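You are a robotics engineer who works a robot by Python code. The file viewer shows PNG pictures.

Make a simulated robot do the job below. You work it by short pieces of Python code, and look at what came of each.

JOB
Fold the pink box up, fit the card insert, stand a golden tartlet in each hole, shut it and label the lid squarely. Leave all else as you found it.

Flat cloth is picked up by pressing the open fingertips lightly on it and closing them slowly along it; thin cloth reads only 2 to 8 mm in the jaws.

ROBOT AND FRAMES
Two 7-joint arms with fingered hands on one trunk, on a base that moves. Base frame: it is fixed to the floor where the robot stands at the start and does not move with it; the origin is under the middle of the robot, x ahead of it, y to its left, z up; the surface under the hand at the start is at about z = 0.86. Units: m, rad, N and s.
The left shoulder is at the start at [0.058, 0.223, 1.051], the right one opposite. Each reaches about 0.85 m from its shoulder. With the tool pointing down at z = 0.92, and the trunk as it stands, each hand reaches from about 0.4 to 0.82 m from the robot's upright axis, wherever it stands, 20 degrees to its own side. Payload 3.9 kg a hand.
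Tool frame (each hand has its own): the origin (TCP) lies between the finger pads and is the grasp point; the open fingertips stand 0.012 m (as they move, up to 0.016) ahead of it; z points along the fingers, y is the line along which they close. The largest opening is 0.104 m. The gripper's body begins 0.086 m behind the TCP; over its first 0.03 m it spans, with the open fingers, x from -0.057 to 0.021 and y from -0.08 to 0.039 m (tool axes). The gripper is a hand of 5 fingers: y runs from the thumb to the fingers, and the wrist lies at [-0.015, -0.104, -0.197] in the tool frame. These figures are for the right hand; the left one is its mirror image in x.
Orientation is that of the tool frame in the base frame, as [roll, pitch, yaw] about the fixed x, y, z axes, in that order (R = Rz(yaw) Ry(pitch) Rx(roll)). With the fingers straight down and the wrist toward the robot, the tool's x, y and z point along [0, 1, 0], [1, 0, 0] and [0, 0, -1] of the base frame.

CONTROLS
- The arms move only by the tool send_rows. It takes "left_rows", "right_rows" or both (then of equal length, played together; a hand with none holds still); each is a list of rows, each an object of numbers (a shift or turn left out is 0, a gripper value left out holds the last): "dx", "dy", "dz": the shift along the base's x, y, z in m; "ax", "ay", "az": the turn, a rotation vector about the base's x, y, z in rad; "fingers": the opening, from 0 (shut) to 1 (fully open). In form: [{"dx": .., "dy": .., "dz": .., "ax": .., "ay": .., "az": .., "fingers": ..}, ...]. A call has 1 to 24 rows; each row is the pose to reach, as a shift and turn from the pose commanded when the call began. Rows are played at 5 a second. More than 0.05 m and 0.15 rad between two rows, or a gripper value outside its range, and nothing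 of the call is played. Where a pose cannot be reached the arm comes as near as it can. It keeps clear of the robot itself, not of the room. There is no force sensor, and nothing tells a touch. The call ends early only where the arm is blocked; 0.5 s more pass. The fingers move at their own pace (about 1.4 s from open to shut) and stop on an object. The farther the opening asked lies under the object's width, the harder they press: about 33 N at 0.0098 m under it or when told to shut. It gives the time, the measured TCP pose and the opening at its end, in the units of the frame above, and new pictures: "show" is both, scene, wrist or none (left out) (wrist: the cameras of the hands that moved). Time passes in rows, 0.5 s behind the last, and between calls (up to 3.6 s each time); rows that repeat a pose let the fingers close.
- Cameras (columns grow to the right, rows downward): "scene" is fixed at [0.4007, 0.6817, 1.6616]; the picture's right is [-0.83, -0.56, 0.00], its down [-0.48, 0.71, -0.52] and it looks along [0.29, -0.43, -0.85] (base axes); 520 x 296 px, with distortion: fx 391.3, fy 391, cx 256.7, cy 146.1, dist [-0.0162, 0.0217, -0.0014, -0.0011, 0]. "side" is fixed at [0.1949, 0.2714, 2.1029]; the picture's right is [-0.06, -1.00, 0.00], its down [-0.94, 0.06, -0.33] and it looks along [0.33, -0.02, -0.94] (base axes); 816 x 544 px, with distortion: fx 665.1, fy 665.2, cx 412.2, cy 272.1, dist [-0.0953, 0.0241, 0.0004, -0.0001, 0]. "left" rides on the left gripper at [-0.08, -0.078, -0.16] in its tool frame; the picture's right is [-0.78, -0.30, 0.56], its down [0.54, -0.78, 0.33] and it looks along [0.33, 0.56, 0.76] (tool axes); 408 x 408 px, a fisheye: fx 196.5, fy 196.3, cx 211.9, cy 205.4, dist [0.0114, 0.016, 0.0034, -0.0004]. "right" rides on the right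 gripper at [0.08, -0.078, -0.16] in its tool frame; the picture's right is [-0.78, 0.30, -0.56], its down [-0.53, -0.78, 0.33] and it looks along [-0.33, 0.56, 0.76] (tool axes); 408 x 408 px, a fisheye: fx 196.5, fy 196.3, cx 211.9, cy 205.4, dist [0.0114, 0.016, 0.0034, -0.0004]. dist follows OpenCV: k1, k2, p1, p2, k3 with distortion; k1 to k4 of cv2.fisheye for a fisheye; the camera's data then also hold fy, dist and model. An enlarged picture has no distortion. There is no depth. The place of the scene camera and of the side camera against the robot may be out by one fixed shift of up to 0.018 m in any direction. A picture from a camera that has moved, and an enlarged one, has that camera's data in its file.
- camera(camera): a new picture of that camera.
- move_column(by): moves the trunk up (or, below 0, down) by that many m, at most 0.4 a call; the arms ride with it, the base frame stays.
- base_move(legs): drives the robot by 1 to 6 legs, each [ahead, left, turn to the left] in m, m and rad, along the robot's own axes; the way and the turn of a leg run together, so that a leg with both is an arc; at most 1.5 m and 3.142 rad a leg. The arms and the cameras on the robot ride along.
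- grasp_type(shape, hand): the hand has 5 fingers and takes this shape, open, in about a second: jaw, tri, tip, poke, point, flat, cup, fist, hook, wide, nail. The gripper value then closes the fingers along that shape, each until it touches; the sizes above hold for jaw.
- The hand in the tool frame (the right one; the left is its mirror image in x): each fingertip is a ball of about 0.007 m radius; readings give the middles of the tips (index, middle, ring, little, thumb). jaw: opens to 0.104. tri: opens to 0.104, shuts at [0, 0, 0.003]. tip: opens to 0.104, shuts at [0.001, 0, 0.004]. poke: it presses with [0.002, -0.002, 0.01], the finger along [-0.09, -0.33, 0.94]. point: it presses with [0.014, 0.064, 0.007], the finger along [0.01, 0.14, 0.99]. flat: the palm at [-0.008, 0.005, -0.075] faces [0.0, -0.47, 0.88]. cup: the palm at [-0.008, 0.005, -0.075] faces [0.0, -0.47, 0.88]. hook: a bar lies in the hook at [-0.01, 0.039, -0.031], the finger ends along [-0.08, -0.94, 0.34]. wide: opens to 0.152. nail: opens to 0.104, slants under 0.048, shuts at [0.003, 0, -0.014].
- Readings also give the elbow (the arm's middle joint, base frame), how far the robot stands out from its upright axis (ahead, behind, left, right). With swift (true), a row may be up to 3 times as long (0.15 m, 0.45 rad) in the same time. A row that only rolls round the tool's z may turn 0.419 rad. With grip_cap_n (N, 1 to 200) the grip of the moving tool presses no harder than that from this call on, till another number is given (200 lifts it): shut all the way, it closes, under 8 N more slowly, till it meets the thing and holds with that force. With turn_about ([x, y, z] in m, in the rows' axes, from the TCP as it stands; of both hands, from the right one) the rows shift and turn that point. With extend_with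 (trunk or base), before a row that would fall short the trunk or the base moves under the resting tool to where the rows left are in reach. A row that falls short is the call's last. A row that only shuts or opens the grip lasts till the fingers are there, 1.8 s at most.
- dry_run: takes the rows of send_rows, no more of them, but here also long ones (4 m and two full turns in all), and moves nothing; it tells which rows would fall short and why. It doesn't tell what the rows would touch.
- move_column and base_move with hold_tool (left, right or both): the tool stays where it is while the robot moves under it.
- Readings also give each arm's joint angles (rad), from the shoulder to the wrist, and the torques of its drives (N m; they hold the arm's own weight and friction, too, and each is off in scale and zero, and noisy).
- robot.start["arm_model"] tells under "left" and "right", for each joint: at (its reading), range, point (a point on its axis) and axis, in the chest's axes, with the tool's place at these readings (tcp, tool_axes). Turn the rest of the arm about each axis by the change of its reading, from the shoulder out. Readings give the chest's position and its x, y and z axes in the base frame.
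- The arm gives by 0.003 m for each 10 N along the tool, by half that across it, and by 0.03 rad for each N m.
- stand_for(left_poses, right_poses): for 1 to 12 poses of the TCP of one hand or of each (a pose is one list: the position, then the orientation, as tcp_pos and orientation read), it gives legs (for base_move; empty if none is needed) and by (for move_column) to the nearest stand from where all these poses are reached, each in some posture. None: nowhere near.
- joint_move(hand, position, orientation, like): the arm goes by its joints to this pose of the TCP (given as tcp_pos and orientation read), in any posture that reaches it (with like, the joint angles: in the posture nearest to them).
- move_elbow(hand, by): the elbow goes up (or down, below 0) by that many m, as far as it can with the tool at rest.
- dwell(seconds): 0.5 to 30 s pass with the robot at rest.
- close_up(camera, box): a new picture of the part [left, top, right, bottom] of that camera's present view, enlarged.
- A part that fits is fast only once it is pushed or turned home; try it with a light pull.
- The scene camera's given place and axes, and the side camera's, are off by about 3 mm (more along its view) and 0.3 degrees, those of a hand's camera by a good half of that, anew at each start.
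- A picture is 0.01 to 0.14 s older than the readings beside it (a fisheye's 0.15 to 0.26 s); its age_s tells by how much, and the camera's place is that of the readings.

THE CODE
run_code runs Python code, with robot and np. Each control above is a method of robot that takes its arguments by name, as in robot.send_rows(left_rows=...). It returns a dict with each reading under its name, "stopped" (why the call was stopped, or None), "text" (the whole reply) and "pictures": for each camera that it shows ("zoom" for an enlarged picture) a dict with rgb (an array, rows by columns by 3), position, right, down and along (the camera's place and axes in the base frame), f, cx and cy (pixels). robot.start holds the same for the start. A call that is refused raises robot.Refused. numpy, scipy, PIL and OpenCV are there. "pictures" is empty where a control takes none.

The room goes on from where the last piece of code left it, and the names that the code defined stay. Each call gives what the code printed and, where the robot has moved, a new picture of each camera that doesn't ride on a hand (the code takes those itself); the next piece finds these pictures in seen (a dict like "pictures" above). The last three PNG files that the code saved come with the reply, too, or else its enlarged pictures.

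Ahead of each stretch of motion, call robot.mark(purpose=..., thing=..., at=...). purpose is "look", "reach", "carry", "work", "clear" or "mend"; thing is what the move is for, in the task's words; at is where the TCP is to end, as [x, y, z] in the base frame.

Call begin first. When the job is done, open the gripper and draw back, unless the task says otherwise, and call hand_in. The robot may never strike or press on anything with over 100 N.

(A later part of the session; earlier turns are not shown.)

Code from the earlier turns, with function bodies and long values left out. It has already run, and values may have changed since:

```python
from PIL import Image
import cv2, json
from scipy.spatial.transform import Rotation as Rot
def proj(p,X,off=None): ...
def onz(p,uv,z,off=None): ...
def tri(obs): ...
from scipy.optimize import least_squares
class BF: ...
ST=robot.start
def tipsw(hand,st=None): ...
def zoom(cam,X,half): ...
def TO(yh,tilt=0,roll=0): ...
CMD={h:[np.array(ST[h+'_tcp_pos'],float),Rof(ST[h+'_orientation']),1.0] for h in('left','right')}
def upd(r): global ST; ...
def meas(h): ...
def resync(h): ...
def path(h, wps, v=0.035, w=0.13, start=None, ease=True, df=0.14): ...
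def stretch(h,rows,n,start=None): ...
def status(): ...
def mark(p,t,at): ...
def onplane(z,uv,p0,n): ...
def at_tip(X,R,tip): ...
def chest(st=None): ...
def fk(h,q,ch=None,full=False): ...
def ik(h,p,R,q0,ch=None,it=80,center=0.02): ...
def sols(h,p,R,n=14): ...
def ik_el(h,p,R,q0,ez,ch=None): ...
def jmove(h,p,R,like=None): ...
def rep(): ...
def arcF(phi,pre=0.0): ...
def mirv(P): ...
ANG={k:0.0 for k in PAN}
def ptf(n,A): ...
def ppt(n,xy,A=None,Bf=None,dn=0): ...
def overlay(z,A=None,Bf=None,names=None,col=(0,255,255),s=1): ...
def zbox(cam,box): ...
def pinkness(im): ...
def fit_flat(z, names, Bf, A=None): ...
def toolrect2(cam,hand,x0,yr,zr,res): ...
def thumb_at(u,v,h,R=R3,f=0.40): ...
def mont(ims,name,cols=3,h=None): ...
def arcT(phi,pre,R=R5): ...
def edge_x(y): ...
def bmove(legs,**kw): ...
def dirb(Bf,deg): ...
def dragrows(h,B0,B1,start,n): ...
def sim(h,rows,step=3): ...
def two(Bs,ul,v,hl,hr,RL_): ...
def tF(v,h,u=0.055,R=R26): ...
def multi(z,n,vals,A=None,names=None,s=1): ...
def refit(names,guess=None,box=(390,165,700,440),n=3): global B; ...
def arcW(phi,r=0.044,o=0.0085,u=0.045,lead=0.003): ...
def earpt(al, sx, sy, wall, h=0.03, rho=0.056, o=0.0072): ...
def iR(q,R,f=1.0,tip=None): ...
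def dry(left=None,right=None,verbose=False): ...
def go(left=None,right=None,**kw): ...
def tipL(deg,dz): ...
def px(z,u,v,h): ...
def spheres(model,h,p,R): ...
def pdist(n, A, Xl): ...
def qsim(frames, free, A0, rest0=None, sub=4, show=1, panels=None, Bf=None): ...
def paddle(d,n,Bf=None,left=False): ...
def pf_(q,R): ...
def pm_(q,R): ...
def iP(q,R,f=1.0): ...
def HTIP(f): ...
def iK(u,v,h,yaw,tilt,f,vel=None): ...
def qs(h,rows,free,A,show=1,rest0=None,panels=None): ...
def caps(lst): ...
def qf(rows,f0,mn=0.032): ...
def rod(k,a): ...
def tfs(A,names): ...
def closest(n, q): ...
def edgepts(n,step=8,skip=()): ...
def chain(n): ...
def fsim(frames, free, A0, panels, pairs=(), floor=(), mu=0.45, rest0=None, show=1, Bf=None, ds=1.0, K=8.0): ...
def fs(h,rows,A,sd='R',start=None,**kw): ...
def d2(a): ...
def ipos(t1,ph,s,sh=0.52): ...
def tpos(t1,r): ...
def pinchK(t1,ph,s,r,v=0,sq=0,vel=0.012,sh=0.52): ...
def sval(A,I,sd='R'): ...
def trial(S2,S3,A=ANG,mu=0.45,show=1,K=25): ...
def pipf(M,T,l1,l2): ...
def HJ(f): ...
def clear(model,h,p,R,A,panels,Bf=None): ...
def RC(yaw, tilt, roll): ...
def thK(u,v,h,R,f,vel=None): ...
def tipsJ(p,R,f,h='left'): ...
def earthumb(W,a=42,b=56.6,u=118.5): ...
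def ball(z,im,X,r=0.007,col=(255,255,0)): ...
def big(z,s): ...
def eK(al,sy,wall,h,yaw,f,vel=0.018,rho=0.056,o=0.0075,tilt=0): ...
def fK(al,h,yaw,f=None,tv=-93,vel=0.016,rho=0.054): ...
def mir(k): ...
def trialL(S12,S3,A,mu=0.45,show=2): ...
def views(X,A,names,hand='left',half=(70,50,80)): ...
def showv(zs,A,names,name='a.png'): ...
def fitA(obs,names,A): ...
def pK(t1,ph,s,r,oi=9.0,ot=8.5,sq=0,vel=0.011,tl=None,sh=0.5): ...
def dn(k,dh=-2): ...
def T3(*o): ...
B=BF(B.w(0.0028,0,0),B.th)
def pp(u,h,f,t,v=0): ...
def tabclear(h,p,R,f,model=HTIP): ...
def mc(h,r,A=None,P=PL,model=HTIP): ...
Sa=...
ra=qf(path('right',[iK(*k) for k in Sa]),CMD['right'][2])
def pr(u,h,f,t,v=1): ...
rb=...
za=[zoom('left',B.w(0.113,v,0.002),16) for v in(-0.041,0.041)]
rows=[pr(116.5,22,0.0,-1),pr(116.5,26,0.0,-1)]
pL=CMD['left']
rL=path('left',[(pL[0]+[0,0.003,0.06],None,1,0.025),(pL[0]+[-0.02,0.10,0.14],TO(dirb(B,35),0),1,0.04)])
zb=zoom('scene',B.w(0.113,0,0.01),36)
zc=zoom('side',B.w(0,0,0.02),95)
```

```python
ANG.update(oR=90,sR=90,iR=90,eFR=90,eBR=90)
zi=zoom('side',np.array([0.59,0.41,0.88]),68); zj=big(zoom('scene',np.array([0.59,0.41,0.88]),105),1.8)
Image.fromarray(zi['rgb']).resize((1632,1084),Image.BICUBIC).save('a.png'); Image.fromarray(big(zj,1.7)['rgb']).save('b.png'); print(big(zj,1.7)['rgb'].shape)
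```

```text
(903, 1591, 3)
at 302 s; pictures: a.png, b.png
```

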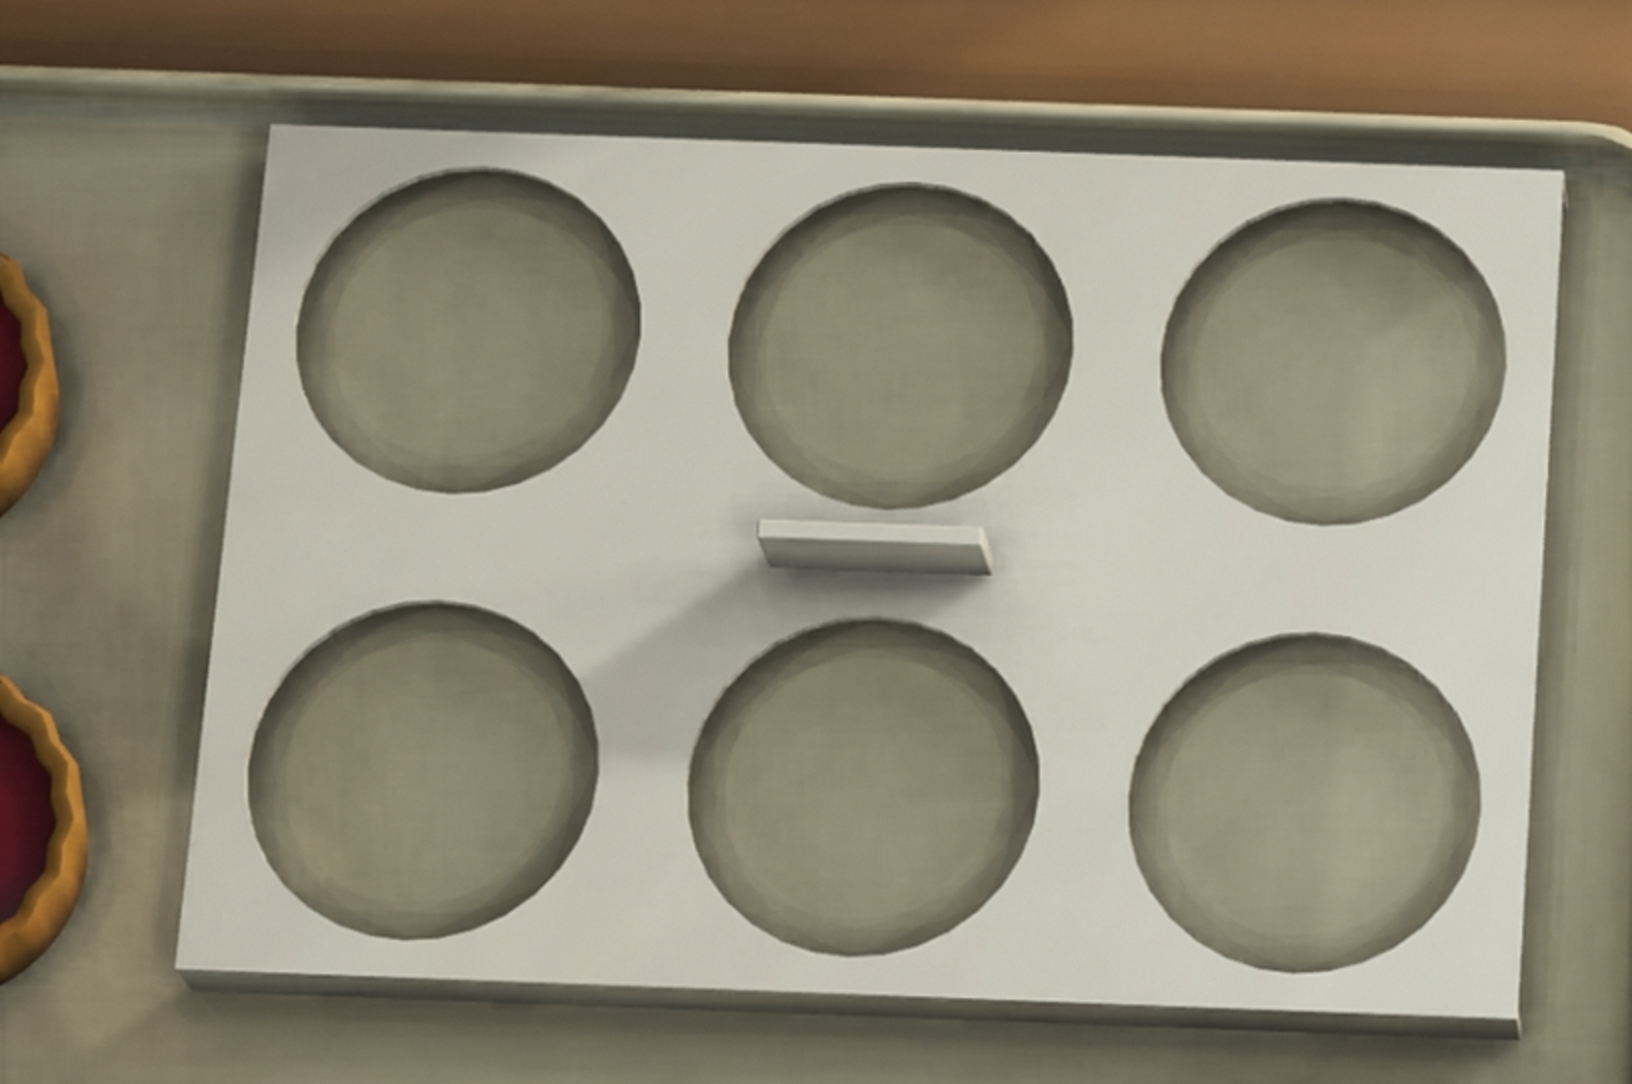

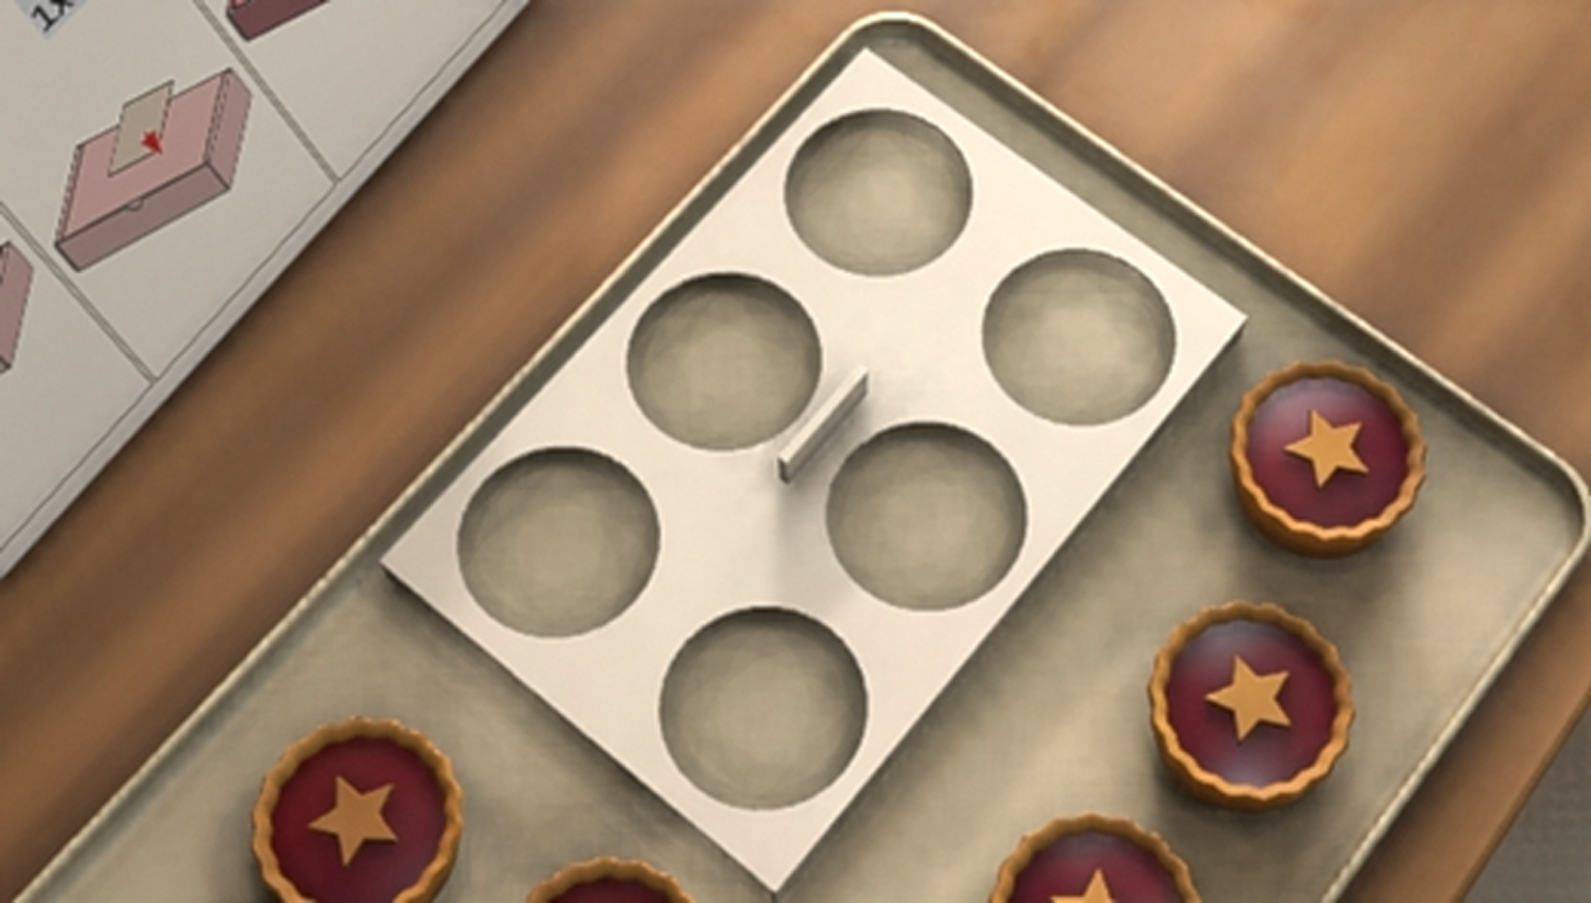

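```python
zi2=big(zi,2); zj2=big(zj,1.7)
def TW(*o):
    X=tri(list(o)); X=X[0] if isinstance(X,tuple) else X
    return X,[np.round(proj(z,X)[0]-uv,1).tolist() for z,uv in o]
prs={'c_backleft':((270,124),(382,562)),'c_backright':((1564,171),(868,47)),'c_frontright':((1518,1019),(1246,317)),'c_frontleft':((175,967),(775,891)),
 'tabL':((759,529),(782,461)),'tabR':((980,536),(864,371))}
P={}
for k,(a,b) in prs.items(): P[k],e=TW((zi2,np.array(a,float)),(zj2,np.array(b,float))); print(k,P[k],e)
zt=np.mean([P[k][2] for k in P if k[0]=='c']); print('top z',zt)
C=np.array([onz(zi2,prs[k][0],zt)[0] if np.ndim(onz(zi2,prs[k][0],zt))>1 else onz(zi2,prs[k][0],zt) for k in list(prs)[:4]]); print(C, C.mean(0))
print('len',np.linalg.norm(C[0]-C[1]),np.linalg.norm(C[2]-C[3]),'dep',np.linalg.norm(C[1]-C[2]),np.linalg.norm(C[0]-C[3]))
eu=(C[1]-C[0]+C[2]-C[3]); eu/=np.linalg.norm(eu); print('th',np.degrees(np.arctan2(eu[0],-eu[1])))
INS=BF(np.r_[C.mean(0)[:2],0.86],np.arctan2(eu[0],-eu[1]))
oz=lambda z,uv,h: np.ravel(onz(z,uv,h))
for l,r,t,b in[(297,641,167,493),(728,1074,182,510),(1161,1506,197,526),(248,599,600,940),(688,1040,616,957),(1129,1481,632,973)]:
    c=oz(zi2,((l+r)/2,(t+b)/2),zt); print(np.round(np.ravel(INS.l(c))*1000,1),'d',round(np.linalg.norm(oz(zi2,(l,(t+b)/2),zt)-oz(zi2,(r,(t+b)/2),zt))*1000,1))
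print('tab',INS.l(P['tabL'])*1000,INS.l(P['tabR'])*1000,'tab foot',INS.l(oz(zi2,(769,567),zt))*1000,INS.l(oz(zi2,(992,575),zt))*1000)
for h in(0.860,0.862,0.864): print('leg foot',h,INS.l(oz(zi2,(1519,1039),h))*1000,INS.l(oz(zi2,(188,989),h))*1000)
zl=zoom('left',np.array([0.4655,0.3287,0.875]),40); zk=zoom('scene',np.array([0.4655,0.3287,0.875]),24); zm=zoom('side',np.array([0.4655,0.3287,0.875]),26)
mont([zl,zk,zm],'a.png',cols=3,h=420)
```

```text
c_backleft [0.6691 0.501  0.8783] [[-0.1, 1.3], [-0.6, -0.6]]
c_backright [0.6489 0.2877 0.8784] [[-0.0, 0.4], [-0.2, -0.2]]
c_frontright [0.5065 0.3011 0.8761] [[0.3, -1.6], [0.6, 0.7]]
c_frontleft [0.5264 0.5144 0.878 ] [[0.2, -1.0], [0.4, 0.5]]
tabL [0.5898 0.419  0.8923] [[0.1, -0.7], [0.3, 0.3]]
tabR [0.5863 0.3836 0.8925] [[-0.1, 1.3], [-0.5, -0.5]]
top z 0.8776987290721279
[[0.6696 0.5011 0.8777]
 [0.6493 0.2877 0.8777]
 [0.5058 0.3011 0.8777]
 [0.5263 0.5145 0.8777]] [0.5877 0.4011 0.8777]
len 0.21432081665767155 0.21438068319313736 dep 0.14409964888151663 0.14388997673946807
th -5.454151712243041
[-70.8  37.2  17.7] d 56.4
[ 0.1 37.2 17.7] d 56.7
[71.1 37.3 17.7] d 56.5
[-70.8 -37.8  17.7] d 56.4
[  0.2 -37.8  17.7] d 56.6
[ 71.2 -37.7  17.7] d 56.5
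tab [-17.9943   0.3518  32.3277] [17.5575  0.1911 32.4814] tab foot [-18.1948  -1.5013  17.6987] [18.0524 -1.4393 17.6987]
leg foot 0.86 [106.6352 -70.8337  -0.    ] [-108.6816  -70.9908   -0.    ]
leg foot 0.862 [106.7513 -71.3394   2.    ] [-108.2189  -71.4962    2.    ]
leg foot 0.864 [106.8673 -71.845    4.    ] [-107.7561  -72.0016    4.    ]
at 305 s; pictures: a.png
```

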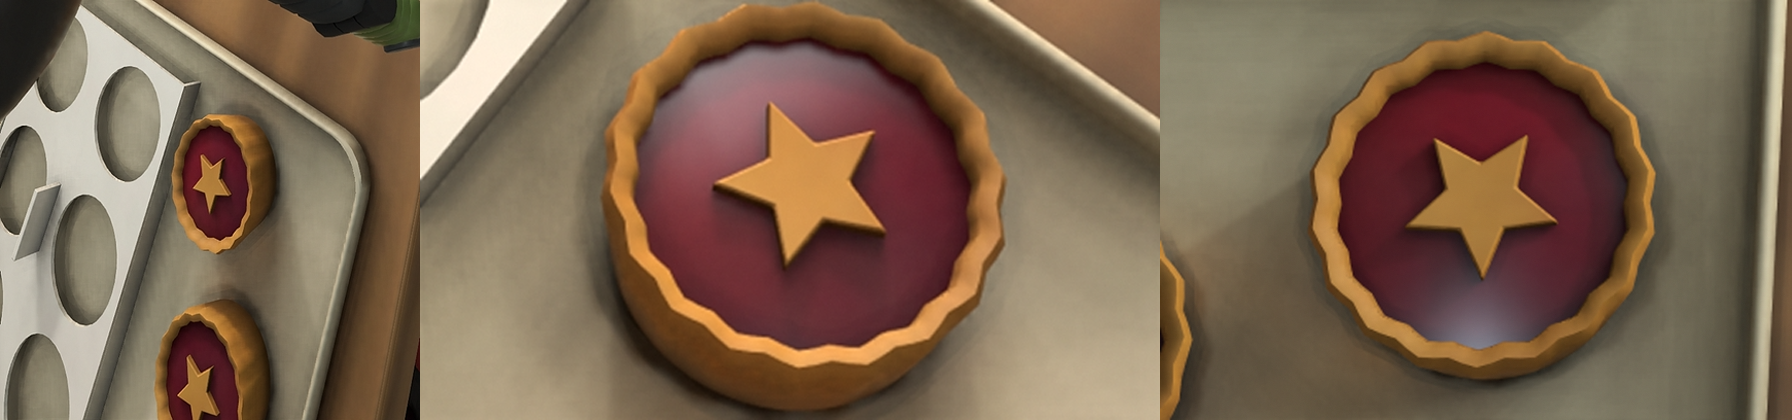

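```python
mark('carry','pink box (slide it fully onto the table)',meas('right')[0]+[0.09,0.11,0])
r=bmove([[0.09,0.11,0.0]]); status(); rep(); print(ST['robot x, y, heading'], ST.get('stopped'))
```

```text
base [-0.0321  0.1084 -0.    ] None
left tcp [0.4533 0.2636 1.0072] err mm [ 2.1 -0.4  0.1] rot [-0.1  0.2  0.1] w 0.0969 elbow [0.2216, 0.5866, 1.1227] q [2.096, 0.944, -1.517, 1.866, 1.869, -1.187, 0.016]
right tcp [ 0.4769 -0.0555  0.8893] err mm [-0.3  2.7  4.3] rot [-0.1 -0.   0.1] w 0.0109 elbow [0.2593, -0.3469, 1.0526] q [1.765, 0.853, -1.478, 1.607, 2.054, -1.255, -0.871]
t 306.4 chest [-0.0098, 0.1099, 1.055]
left tips(box mm) [[-265.0, 102.6, 143.8], [-321.3, 74.8, 193.6], [-331.5, 86.5, 202.2], [-340.7, 94.2, 209.0], [-361.6, 34.8, 146.4]] 
  tool [[-0.2, 57.7, 3.4], [9.1, -4.4, -46.4], [24.5, -6.1, -55.1], [36.1, -9.2, -61.9], [-0.4, -60.3, 0.8]] tq [11.73, -1.67, 6.09, -2.24, 0.04, 0.62, -0.08]
right tips(box mm) [[-1.4, 89.4, 27.3], [8.6, 98.0, 87.5], [9.1, 116.0, 94.2], [11.3, 127.7, 99.0], [16.4, 86.3, 28.7]] 
  tool [[1.4, 8.3, 1.8], [-7.2, -2.9, -58.2], [-25.2, -3.5, -64.8], [-36.9, -5.8, -69.6], [4.5, -9.5, 0.8]] tq [13.06, -1.41, 5.91, 0.84, -0.01, 0.71, 0.1]
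[-0.0321, 0.1084, -0.0] None
at 306 s; pictures: scene, side
```

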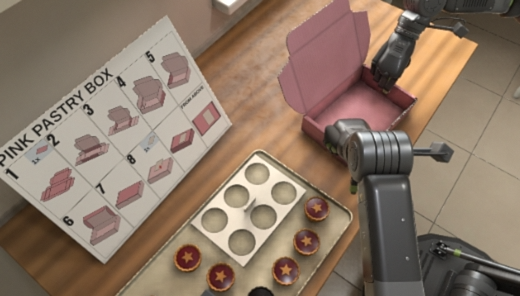

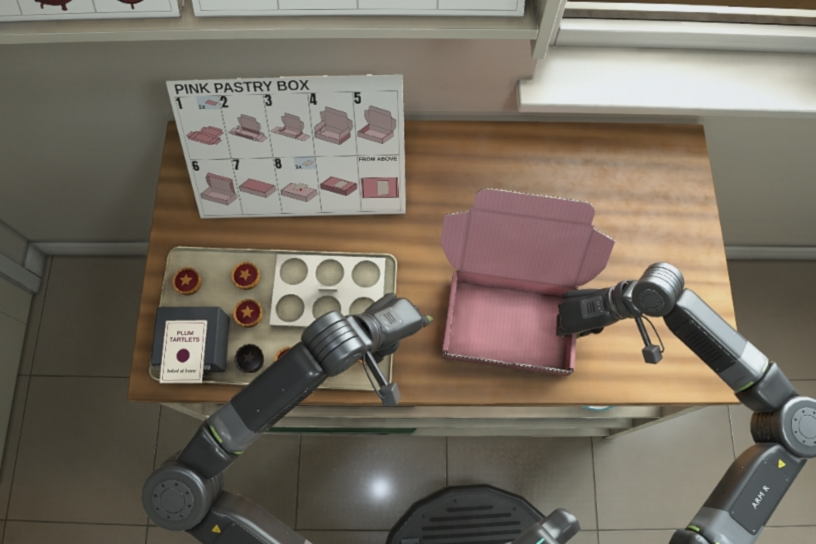

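```python
resync('right'); resync('left')
mark('reach','card insert',INS.w(0,0,0.05))
upd(robot.grasp_type(shape='jaw',hand='left')); CMD['left'][2]=1.0
RI=TO(dirb(INS,90),0)
gI=INS.w(0.0015,0.0003,0.0302)     # thumb between index and middle
wL=[(gI+[-0.04,-0.03,0.10],TO(dirb(INS,78),0),0.5,0.04),(gI+[0,0,0.024],RI,0.25,0.022)]
rL=qf(path('left',wL,w=0.14),1.0)
pR=CMD['right']
wR=[(pR[0],pR[1],0.28),(pR[0]+[0,0,0.075],pR[1],0.3,0.025),(np.array([0.42,-0.20,1.03]),TO([0.5,0.87,0],0),0.3,0.04)]
rR=qf(path('right',wR,w=0.14),0.0)
print(len(rL),len(rR),[round(r[2],2) for r in rR]); go(rL,rR); rep()
```

```text
10 12 [0.06, 0.18, 0.3, 0.3, 0.3, 0.3, 0.3, 0.3, 0.3, 0.3, 0.3, 0.3]
left tcp [0.5857 0.3994 0.9151] err mm [-2.2 -0.2  0.9] rot [ 0.1  0.1 -0.1] w 0.0232 elbow [0.2295, 0.5872, 1.0971] q [1.991, 0.953, -1.724, 1.599, 1.356, -1.073, 0.625]
right tcp [ 0.4179 -0.2001  1.0279] err mm [-2.1 -0.1 -2.1] rot [-0.1 -0.1  0.2] w 0.0316 elbow [0.1377, -0.4207, 1.0871] q [2.039, 1.269, -1.353, 1.759, 2.063, -1.464, -0.449]
t 311.4 chest [-0.0093, 0.1089, 1.0546]
left tips(box mm) [[-439.0, 222.2, 51.8], [-456.2, 223.8, 50.8], [-472.0, 226.8, 55.3], [-486.9, 229.9, 67.4], [-449.2, 182.3, 51.5]] 
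  tool [[-6.1, 19.8, 3.3], [11.2, 19.6, 4.3], [27.2, 20.9, -0.2], [42.3, 22.4, -12.3], [-0.1, -21.0, 3.6]] tq [13.98, -0.73, 6.65, -1.5, -0.38, 0.47, -0.14]
right tips(box mm) [[130.4, 42.4, 163.9], [158.8, 36.2, 214.4], [169.5, 48.7, 223.2], [175.9, 58.0, 229.6], [172.3, 19.0, 164.9]] 
  tool [[0.2, 23.7, 4.0], [-8.8, -4.0, -46.5], [-25.0, -7.0, -55.2], [-36.3, -7.9, -61.6], [-0.6, -24.2, 3.0]] tq [10.13, -3.2, 6.91, -0.43, 0.26, 0.78, 0.14]
at 311 s; pictures: scene, side
```

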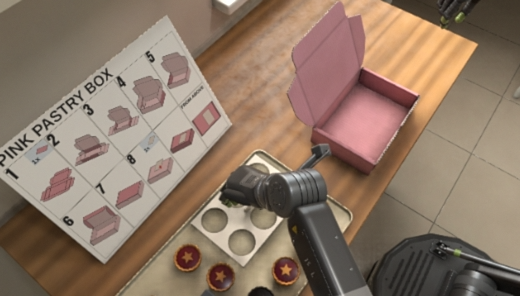

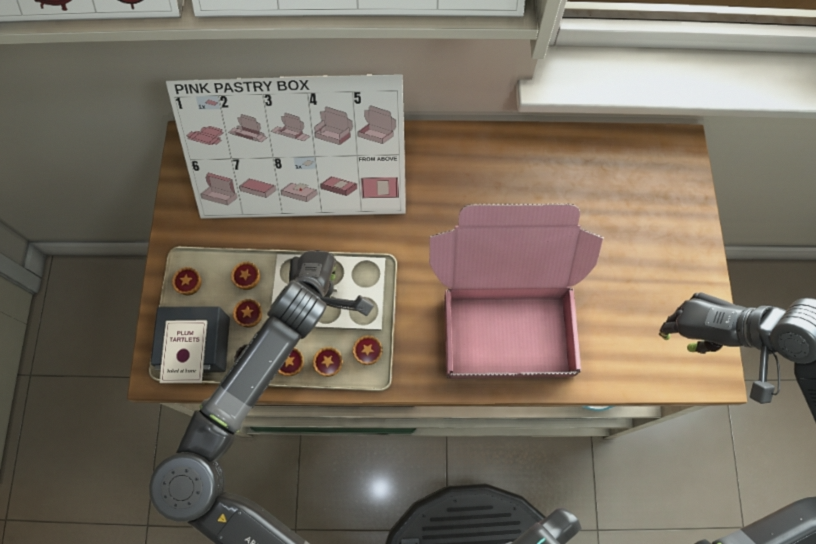

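```python
def insert_lines(F,z0=0.0177):
    L=[np.array([[-107.15,-72],[107.15,-72],[107.15,72],[-107.15,72],[-107.15,-72]])]
    t=np.linspace(0,2*np.pi,40)
    L+=[np.c_[u+28.25*np.cos(t),v+28.25*np.sin(t)] for u in(-71,0,71) for v in(-37.5,37.5)]
    L=[np.c_[l/1000,np.full(len(l),z0)] for l in L]; L.append(np.array([[-18,0,0],[-18,0,15],[18,0,15],[18,0,0]])/1000+[0,0,z0])
    return [np.vstack([np.linspace(a,b,5) for a,b in zip(l[:-1],l[1:])]) for l in L]
def drawl(z,lines,col=(0,255,255),im=None):
    im=np.ascontiguousarray(z['rgb']).copy() if im is None else im
    for X in lines: cv2.polylines(im,[np.round(proj(z,X)*16).astype(np.int32)],False,col,1,cv2.LINE_AA,4)
    return im
def W(F,l): return np.asarray(l)@F.M.T+F.c
zl=big(zoom('left',INS.w(0.02,0,0.02),90),2)
zb1=big(zoom('side',np.array([0.475,0.06,0.89]),80),2); zb2=big(zoom('scene',np.array([0.475,0.06,0.89]),65),3)
Image.fromarray(zb1['rgb']).save('a.png'); Image.fromarray(zb2['rgb']).save('b.png'); Image.fromarray(drawl(zl,[W(INS,l) for l in insert_lines(INS)])).save('c.png')
```

```text
at 311 s; pictures: a.png, b.png, c.png
```

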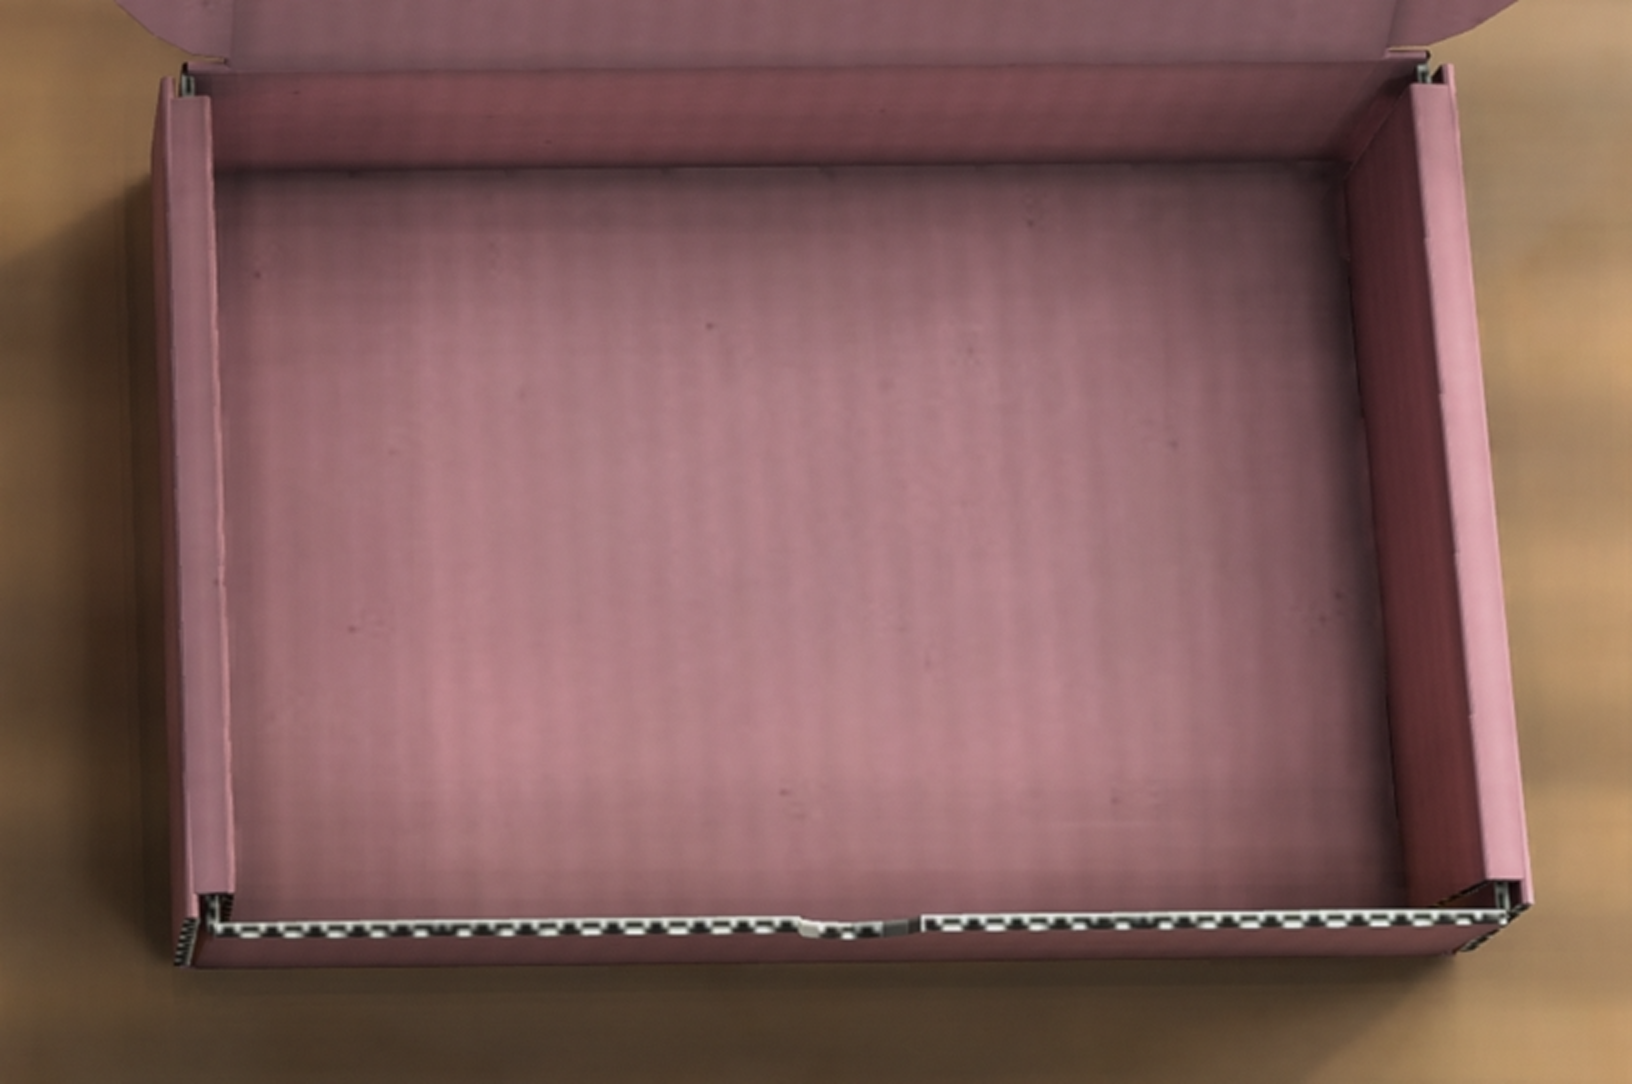

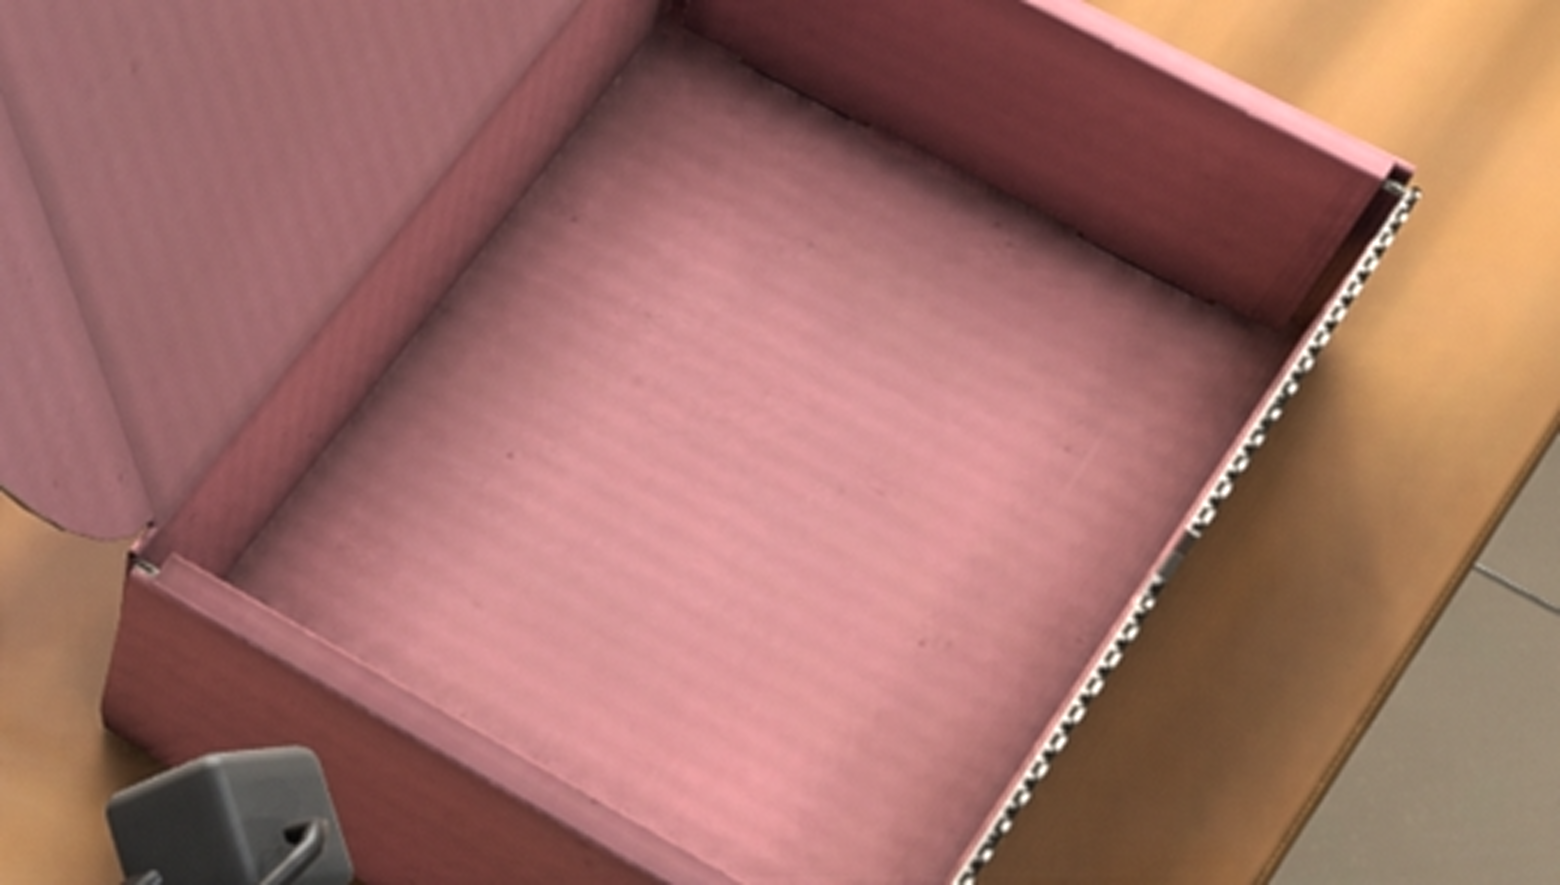

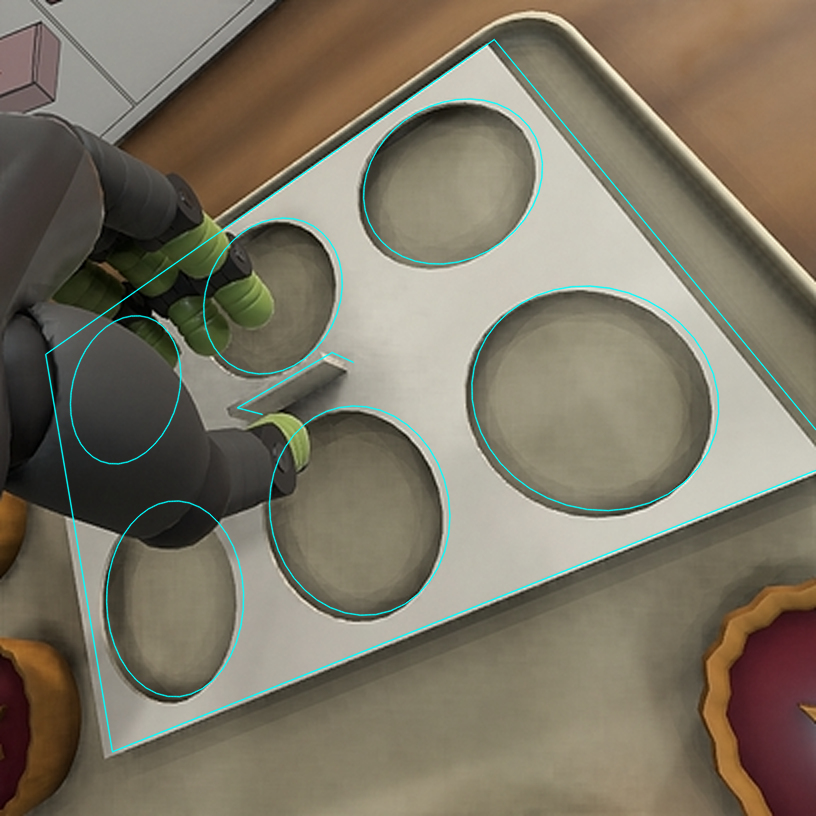

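```python
def fitbox(z,uvs,h=0.0555):
    C=np.array([oz(z,uv,0.86+h) for uv in uvs])   # left-back, right-back, right-front, left-front inner strip corners
    eu=C[1]-C[0]+C[2]-C[3]; eu/=np.linalg.norm(eu); F=BF(np.r_[C.mean(0)[:2],0.86],np.arctan2(eu[0],-eu[1]))
    print('box',F.c,np.degrees(F.th).round(2),np.round(F.l(C)*1000,1).tolist()); return F
B=fitbox(zb1,[(210,97),(1411,85),(1487,879),(235,892)])
print('F top',B.l(oz(zb1,(500,927),0.8535+0.06))*1000,'Bk crease',B.l(oz(zb1,(800,66),0.9135))*1000,'base back',B.l(oz(zb1,(800,167),0.8623))*1000, 'outer front foot',B.l(oz(zb1,(800,961),0.861))*1000)
print('scene',B.l(oz(zb2,(173,553),0.9155))*1000,B.l(oz(zb2,(1383,178),0.9155))*1000)
gI=INS.w(-0.0005,0.0023,0.0295)
ra=path('left',[(gI,RI,0.25,0.009)]); rb=[(gI,RI,0.0),(gI,RI,0.0)]
mark('reach','card insert',gI); go(ra,quiet=True); print(np.round(INS.l(tipsw('left'))*1000,1).tolist())
go(rb,quiet=True,grip_cap_n=15); print(np.round(INS.l(tipsw('left'))*1000,1).tolist(),ST['left_width'])
rc=path('left',[(gI+[0,0,0.012],RI,0,0.008),(gI+[0,0,0.035],RI,0,0.015)])
mark('carry','card insert',B.w(0,0,0.03)); go(rc); print(np.round(INS.l(tipsw('left'))*1000,1).tolist())
zl=big(zoom('left',INS.w(0.02,0,0.05),120),2.4); Image.fromarray(zl['rgb']).save('a.png')
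```

```text
box [0.4811 0.0593 0.86  ] -2.6 [[-112.3, 74.8, 55.5], [112.1, 74.8, 55.5], [112.4, -74.8, 55.5], [-112.2, -74.8, 55.5]]
F top [-64.777  -81.1914  53.5   ] Bk crease [-1.4955 80.3255 53.5   ] base back [ 5.2834 76.1917  2.3   ] outer front foot [ -3.6084 -78.3963   1.    ]
scene [-112.4409   74.8569   55.5   ] [112.619  -74.3594  55.5   ]
[[5.1, 20.3, 28.5], [-12.2, 20.2, 27.5], [-28.2, 21.5, 32.0], [-43.3, 23.0, 44.1], [-1.0, -20.4, 28.2]]
[[4.3, 9.0, 28.4], [-12.5, 7.7, 28.3], [-28.6, 3.2, 31.6], [-44.4, 3.9, 43.9], [-1.4, -4.1, 28.4]] 0.0001
left tcp [0.588  0.4019 0.925 ] err mm [-2.1  0.5  0.5] rot [ 0.1  0.1 -0.1] w 0.0001 elbow [0.2305, 0.5878, 1.1001] q [2.002, 0.946, -1.719, 1.578, 1.375, -1.086, 0.604]
right tcp [ 0.4179 -0.2001  1.0274] err mm [-2.1 -0.1 -2.6] rot [-0.1  0.   0.2] w 0.0316 elbow [0.1382, -0.4186, 1.0875] q [2.032, 1.269, -1.356, 1.759, 2.061, -1.459, -0.452]
t 315.5 chest [-0.0103, 0.109, 1.0559]
[[4.4, 8.6, 61.3], [-12.4, 7.3, 61.2], [-28.5, 2.8, 64.5], [-44.3, 3.5, 76.8], [-1.2, -4.5, 61.3]]
at 316 s; pictures: scene, side, a.png
```

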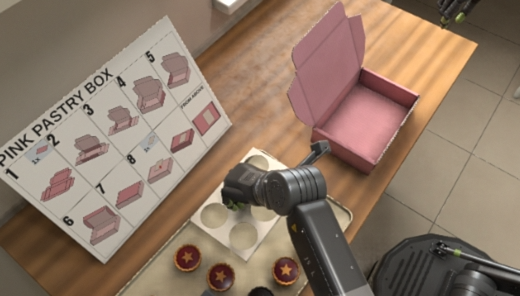

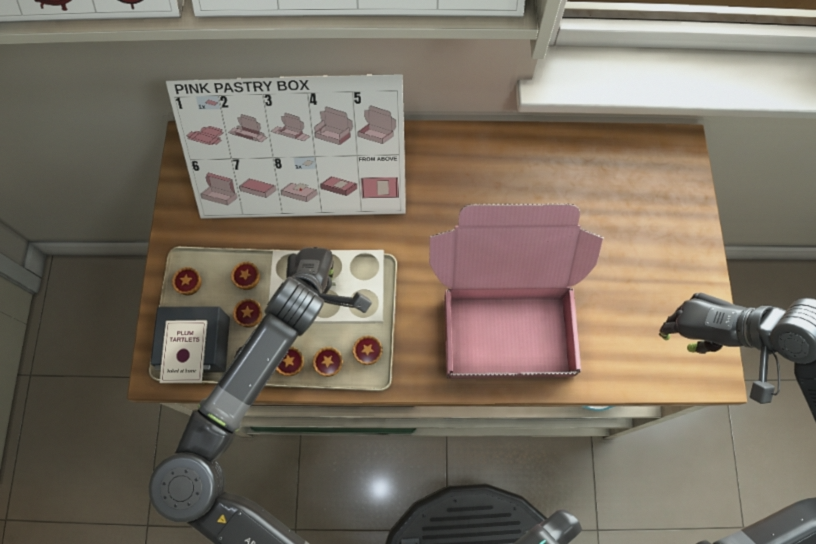

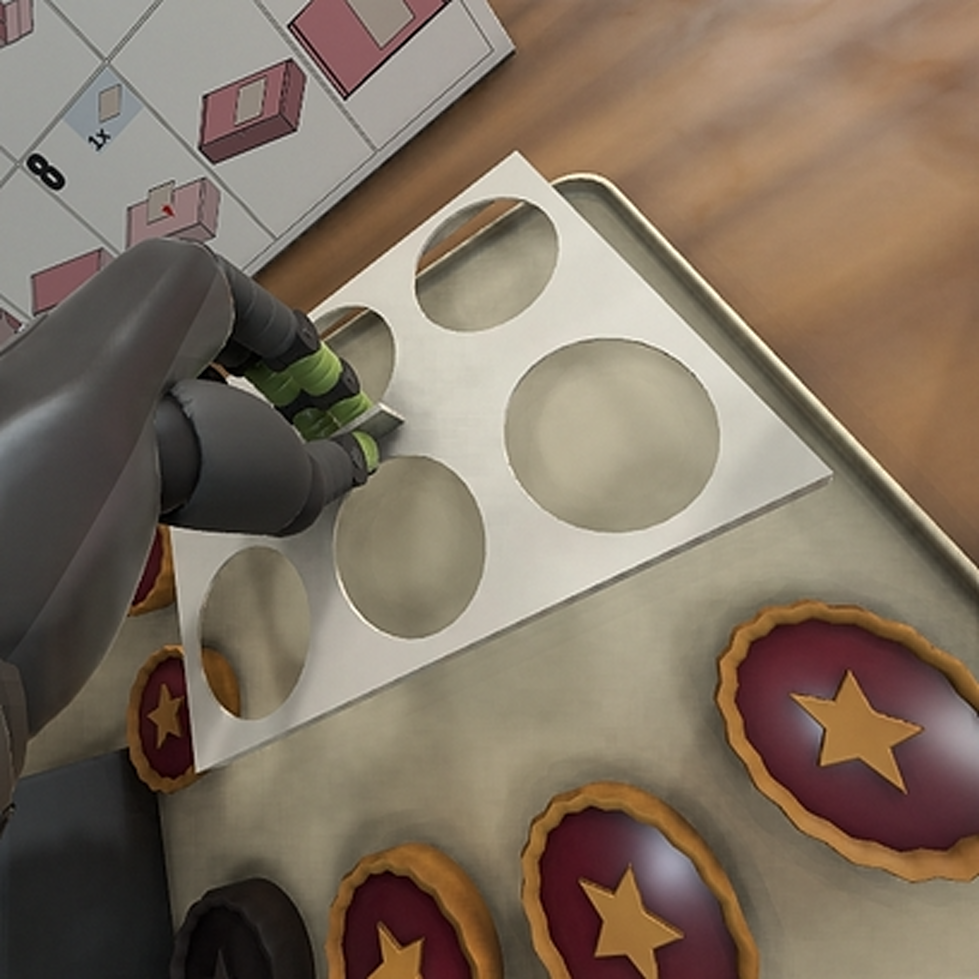

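```python
from scipy.ndimage import map_coordinates, gaussian_filter
def edgefit(z,lines,R,t,sr=6,it=3,dof='all',minb=60,show=None):
    g=gaussian_filter(z['rgb'].astype(float),(1,1,0)); P=np.vstack([(l[:-1]+l[1:])/2 for l in lines]); Tn=np.vstack([l[1:]-l[:-1] for l in lines]); ok=np.linalg.norm(Tn,axis=1)>1e-6; P,Tn=P[ok],Tn[ok]/np.linalg.norm(Tn[ok],axis=1)[:,None]
    for k in range(it):
        uv=proj(z,P@R.T+t); d=proj(z,(P+Tn*1e-4)@R.T+t)-uv; d/=np.linalg.norm(d,axis=1)[:,None]; n=np.c_[-d[:,1],d[:,0]]; s=np.arange(-sr,sr+0.01,0.25)
        Q=uv[:,None]+s[None,:,None]*n[:,None]; I=np.stack([map_coordinates(g[...,c],[Q[...,1],Q[...,0]],order=1,cval=0) for c in range(3)],-1)
        G=np.linalg.norm(np.gradient(I,axis=1),axis=2); j=G.argmax(1); good=(G.max(1)>0.8)&(I.mean(2).min(1)>minb)&(j>1)&(j<len(s)-2); tg=Q[np.arange(len(P)),j]
        def pose(x):
            if dof=='all': return Rot.from_rotvec(x[:3]).as_matrix()@R,t+x[3:]
            return Rot.from_rotvec([0,0,x[2]]).as_matrix()@R,t+[x[3],x[4],0]
        def rs(x): Rr,tt=pose(x); return ((proj(z,P[good]@Rr.T+tt)-tg[good])*n[good]).sum(1)
        so=least_squares(rs,np.zeros(6),loss='cauchy',f_scale=0.7,x_scale=[1,1,1,.1,.1,.1]); R,t=pose(so.x); sr=max(3,sr*0.7)
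    print('n',good.sum(),'med',np.median(np.abs(so.fun)).round(2)); return R,t
def pnp(z,P,uv,R,t):
    so=least_squares(lambda x: (proj(z,P@(Rot.from_rotvec(x[:3]).as_matrix()@R).T+t+x[3:])-uv).ravel(),np.zeros(6),x_scale=[1,1,1,.1,.1,.1]); return Rot.from_rotvec(so.x[:3]).as_matrix()@R,t+so.x[3:],so.fun
IL=[np.vstack([np.linspace(a,b,4)[:-1] for a,b in zip(l[:-1],l[1:])]+[l[-1:]]) if i==0 else l[::5] for i,l in enumerate(insert_lines(INS,0.0)[:-1])]
Rg,tg,e=pnp(zl,np.array([[107.15,72,0],[107.15,-72,0],[-107.15,-72,0],[18,0,15]])/1000,np.array([[516,151],[832,475],[196,770],[379,403]]),INS.M,INS.w(0,0,0.052)); print(e.round(1))
Rg,tg=edgefit(zl,IL,Rg,tg)
pm,Rm=meas('left'); GR=Rm.T@Rg; Gt=Rm.T@(tg-pm)
print('insert pose',tg,np.degrees(Rot.from_matrix(INS.M.T@Rg).as_rotvec()).round(2),'in tool',Gt*1000)
zs_=big(zoom('side',tg,70),1.2)
mont([drawl(zl,[l@Rg.T+tg for l in IL]),drawl(zs_,[l@Rg.T+tg for l in IL])],'a.png',cols=2,h=720)
```

```text
[ 0.8 -1.2 -0.4 -1.2 -1.  -0.5  0.8  3.4]
n 194 med 0.49
insert pose [0.5878 0.4021 0.9135] [-3.72 -0.25  2.65] in tool [ 0.1719 -0.1938 11.4953]
at 316 s; pictures: a.png
```

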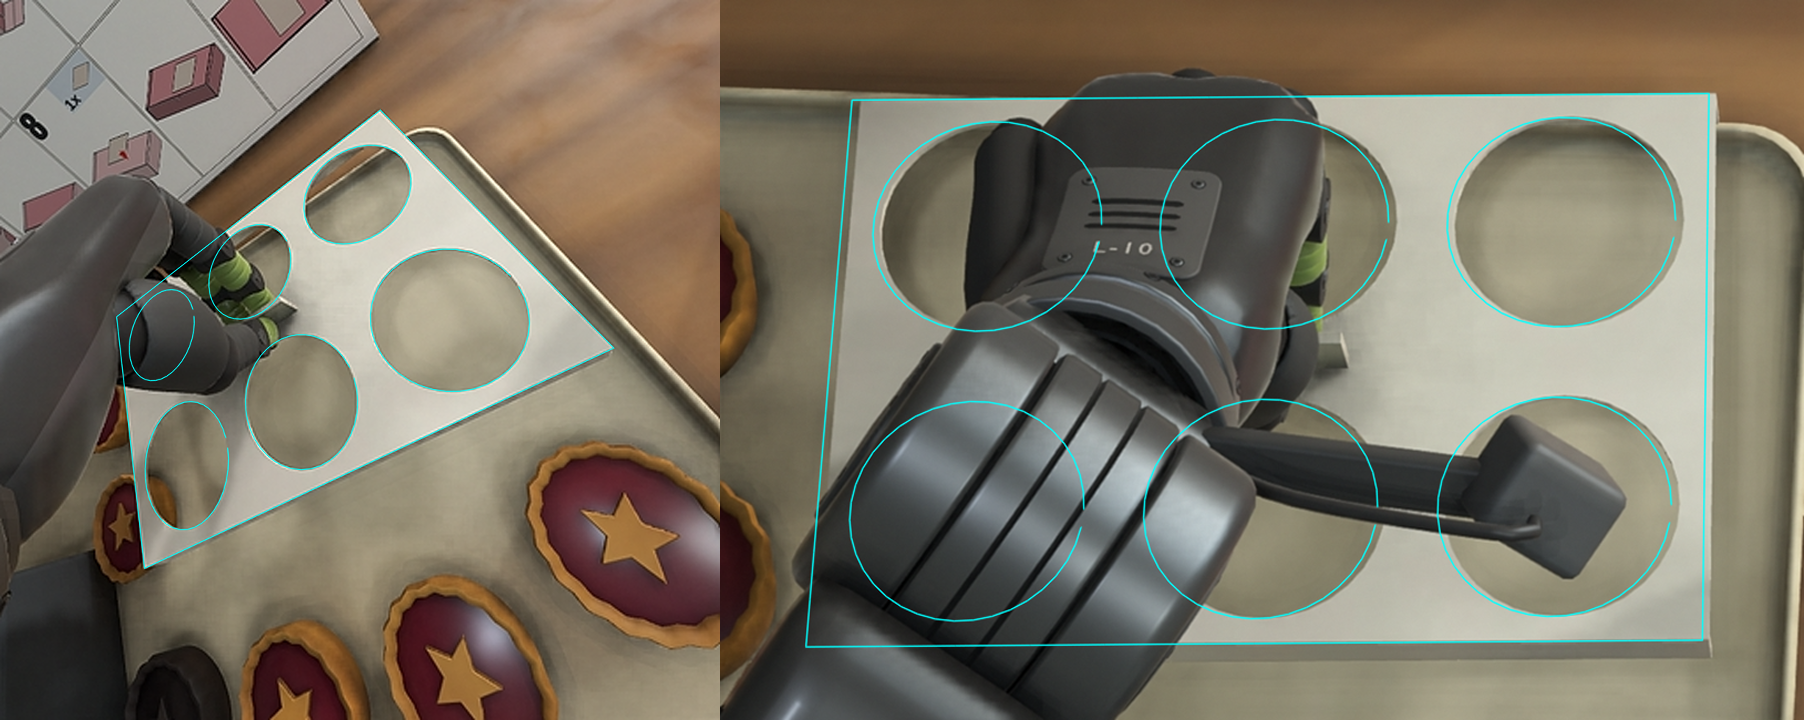

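```python
DH=np.array([0.0,0.002,0.0])   # robot frame minus fixed-camera frame
def insP(X,Rb=None,vel=None):
    Rb=B.M if Rb is None else Rb; R=Rb@GR.T; r=(np.array(X)-R@Gt,R,0.0); return r+(vel,) if vel else r
wL=[insP([0.545,0.375,0.955],vel=0.03),insP([0.495,0.30,0.968],vel=0.036),insP([0.478,0.15,0.968],vel=0.038),insP(B.w(0,0.001,0.082)+DH,vel=0.028)]
rL=path('left',wL); print(len(rL))
IP=np.array([[u,v,h] for u in np.linspace(-107,107,15) for v in(-72,-36,0,36,72) for h in(0,-13)])/1000
for r in rL:
    X=B.l((IP@GR.T+Gt)@r[1].T+r[0])*1000-[0,0,1.15]; T=tfs(ANG,['lid','fL','oL','sL','F','Bk']); print(round(min(closest(n,(X-T[n][1])@T[n][0])[0].min() for n in['lid','fL','oL','sL','F','Bk'])),end=' ')
mark('carry','card insert',insP(B.w(0,0.002,0.0153))[0]); go(rL)
pm,Rm=meas('left'); zl=big(zoom('left',B.w(0.02,0,0.06),135),2.4); zs_=big(zoom('side',B.w(0,0,0.05),85),1.3)
Rg,tg=edgefit(zl,IL,Rm@GR,pm+Rm@Gt); print('insert in box frame (robot)',B.l(tg)*1000,np.degrees(Rot.from_matrix(B.M.T@Rg).as_rotvec()).round(2))
BL=[W(B,np.array(l)/1000) for l in[np.linspace([112.3,-74.8,55.5],[112.3,74.8,55.5],20),np.linspace([-112.3,-74.8,55.5],[-112.3,74.8,55.5],20),np.linspace([-116,-81.2,53.5],[116,-81.2,53.5],30),np.linspace([-108,80.3,53.5],[108,80.3,53.5],30)]]
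mont([drawl(zl,BL,(255,255,0),drawl(zl,[l@Rg.T+tg for l in IL])),drawl(zs_,BL,(255,255,0),drawl(zs_,[l@Rg.T+tg for l in IL]))],'a.png',cols=2,h=760)
```

```text
14
98 80 60 40 27 30 33 36 37 37 34 28 19 14 left tcp [0.479  0.0608 0.9529] err mm [-2.5 -0.2 -0.6] rot [ 0.2 -0.2 -0.2] w 0.0001 elbow [0.328, 0.3866, 1.1653] q [2.131, 0.227, -1.679, 1.791, 1.22, -1.412, 1.522]
right tcp [ 0.418  -0.2005  1.0277] err mm [-2.  -0.5 -2.3] rot [-0.1 -0.1  0.2] w 0.0316 elbow [0.1371, -0.4183, 1.0871] q [2.063, 1.267, -1.37, 1.759, 2.068, -1.464, -0.445]
t 318.9 chest [-0.0092, 0.1081, 1.0527]
n 184 med 0.3
insert in box frame (robot) [-1.474  -0.4123 79.6364] [-0.1   0.77  0.43]
at 319 s; pictures: scene, side, a.png
```

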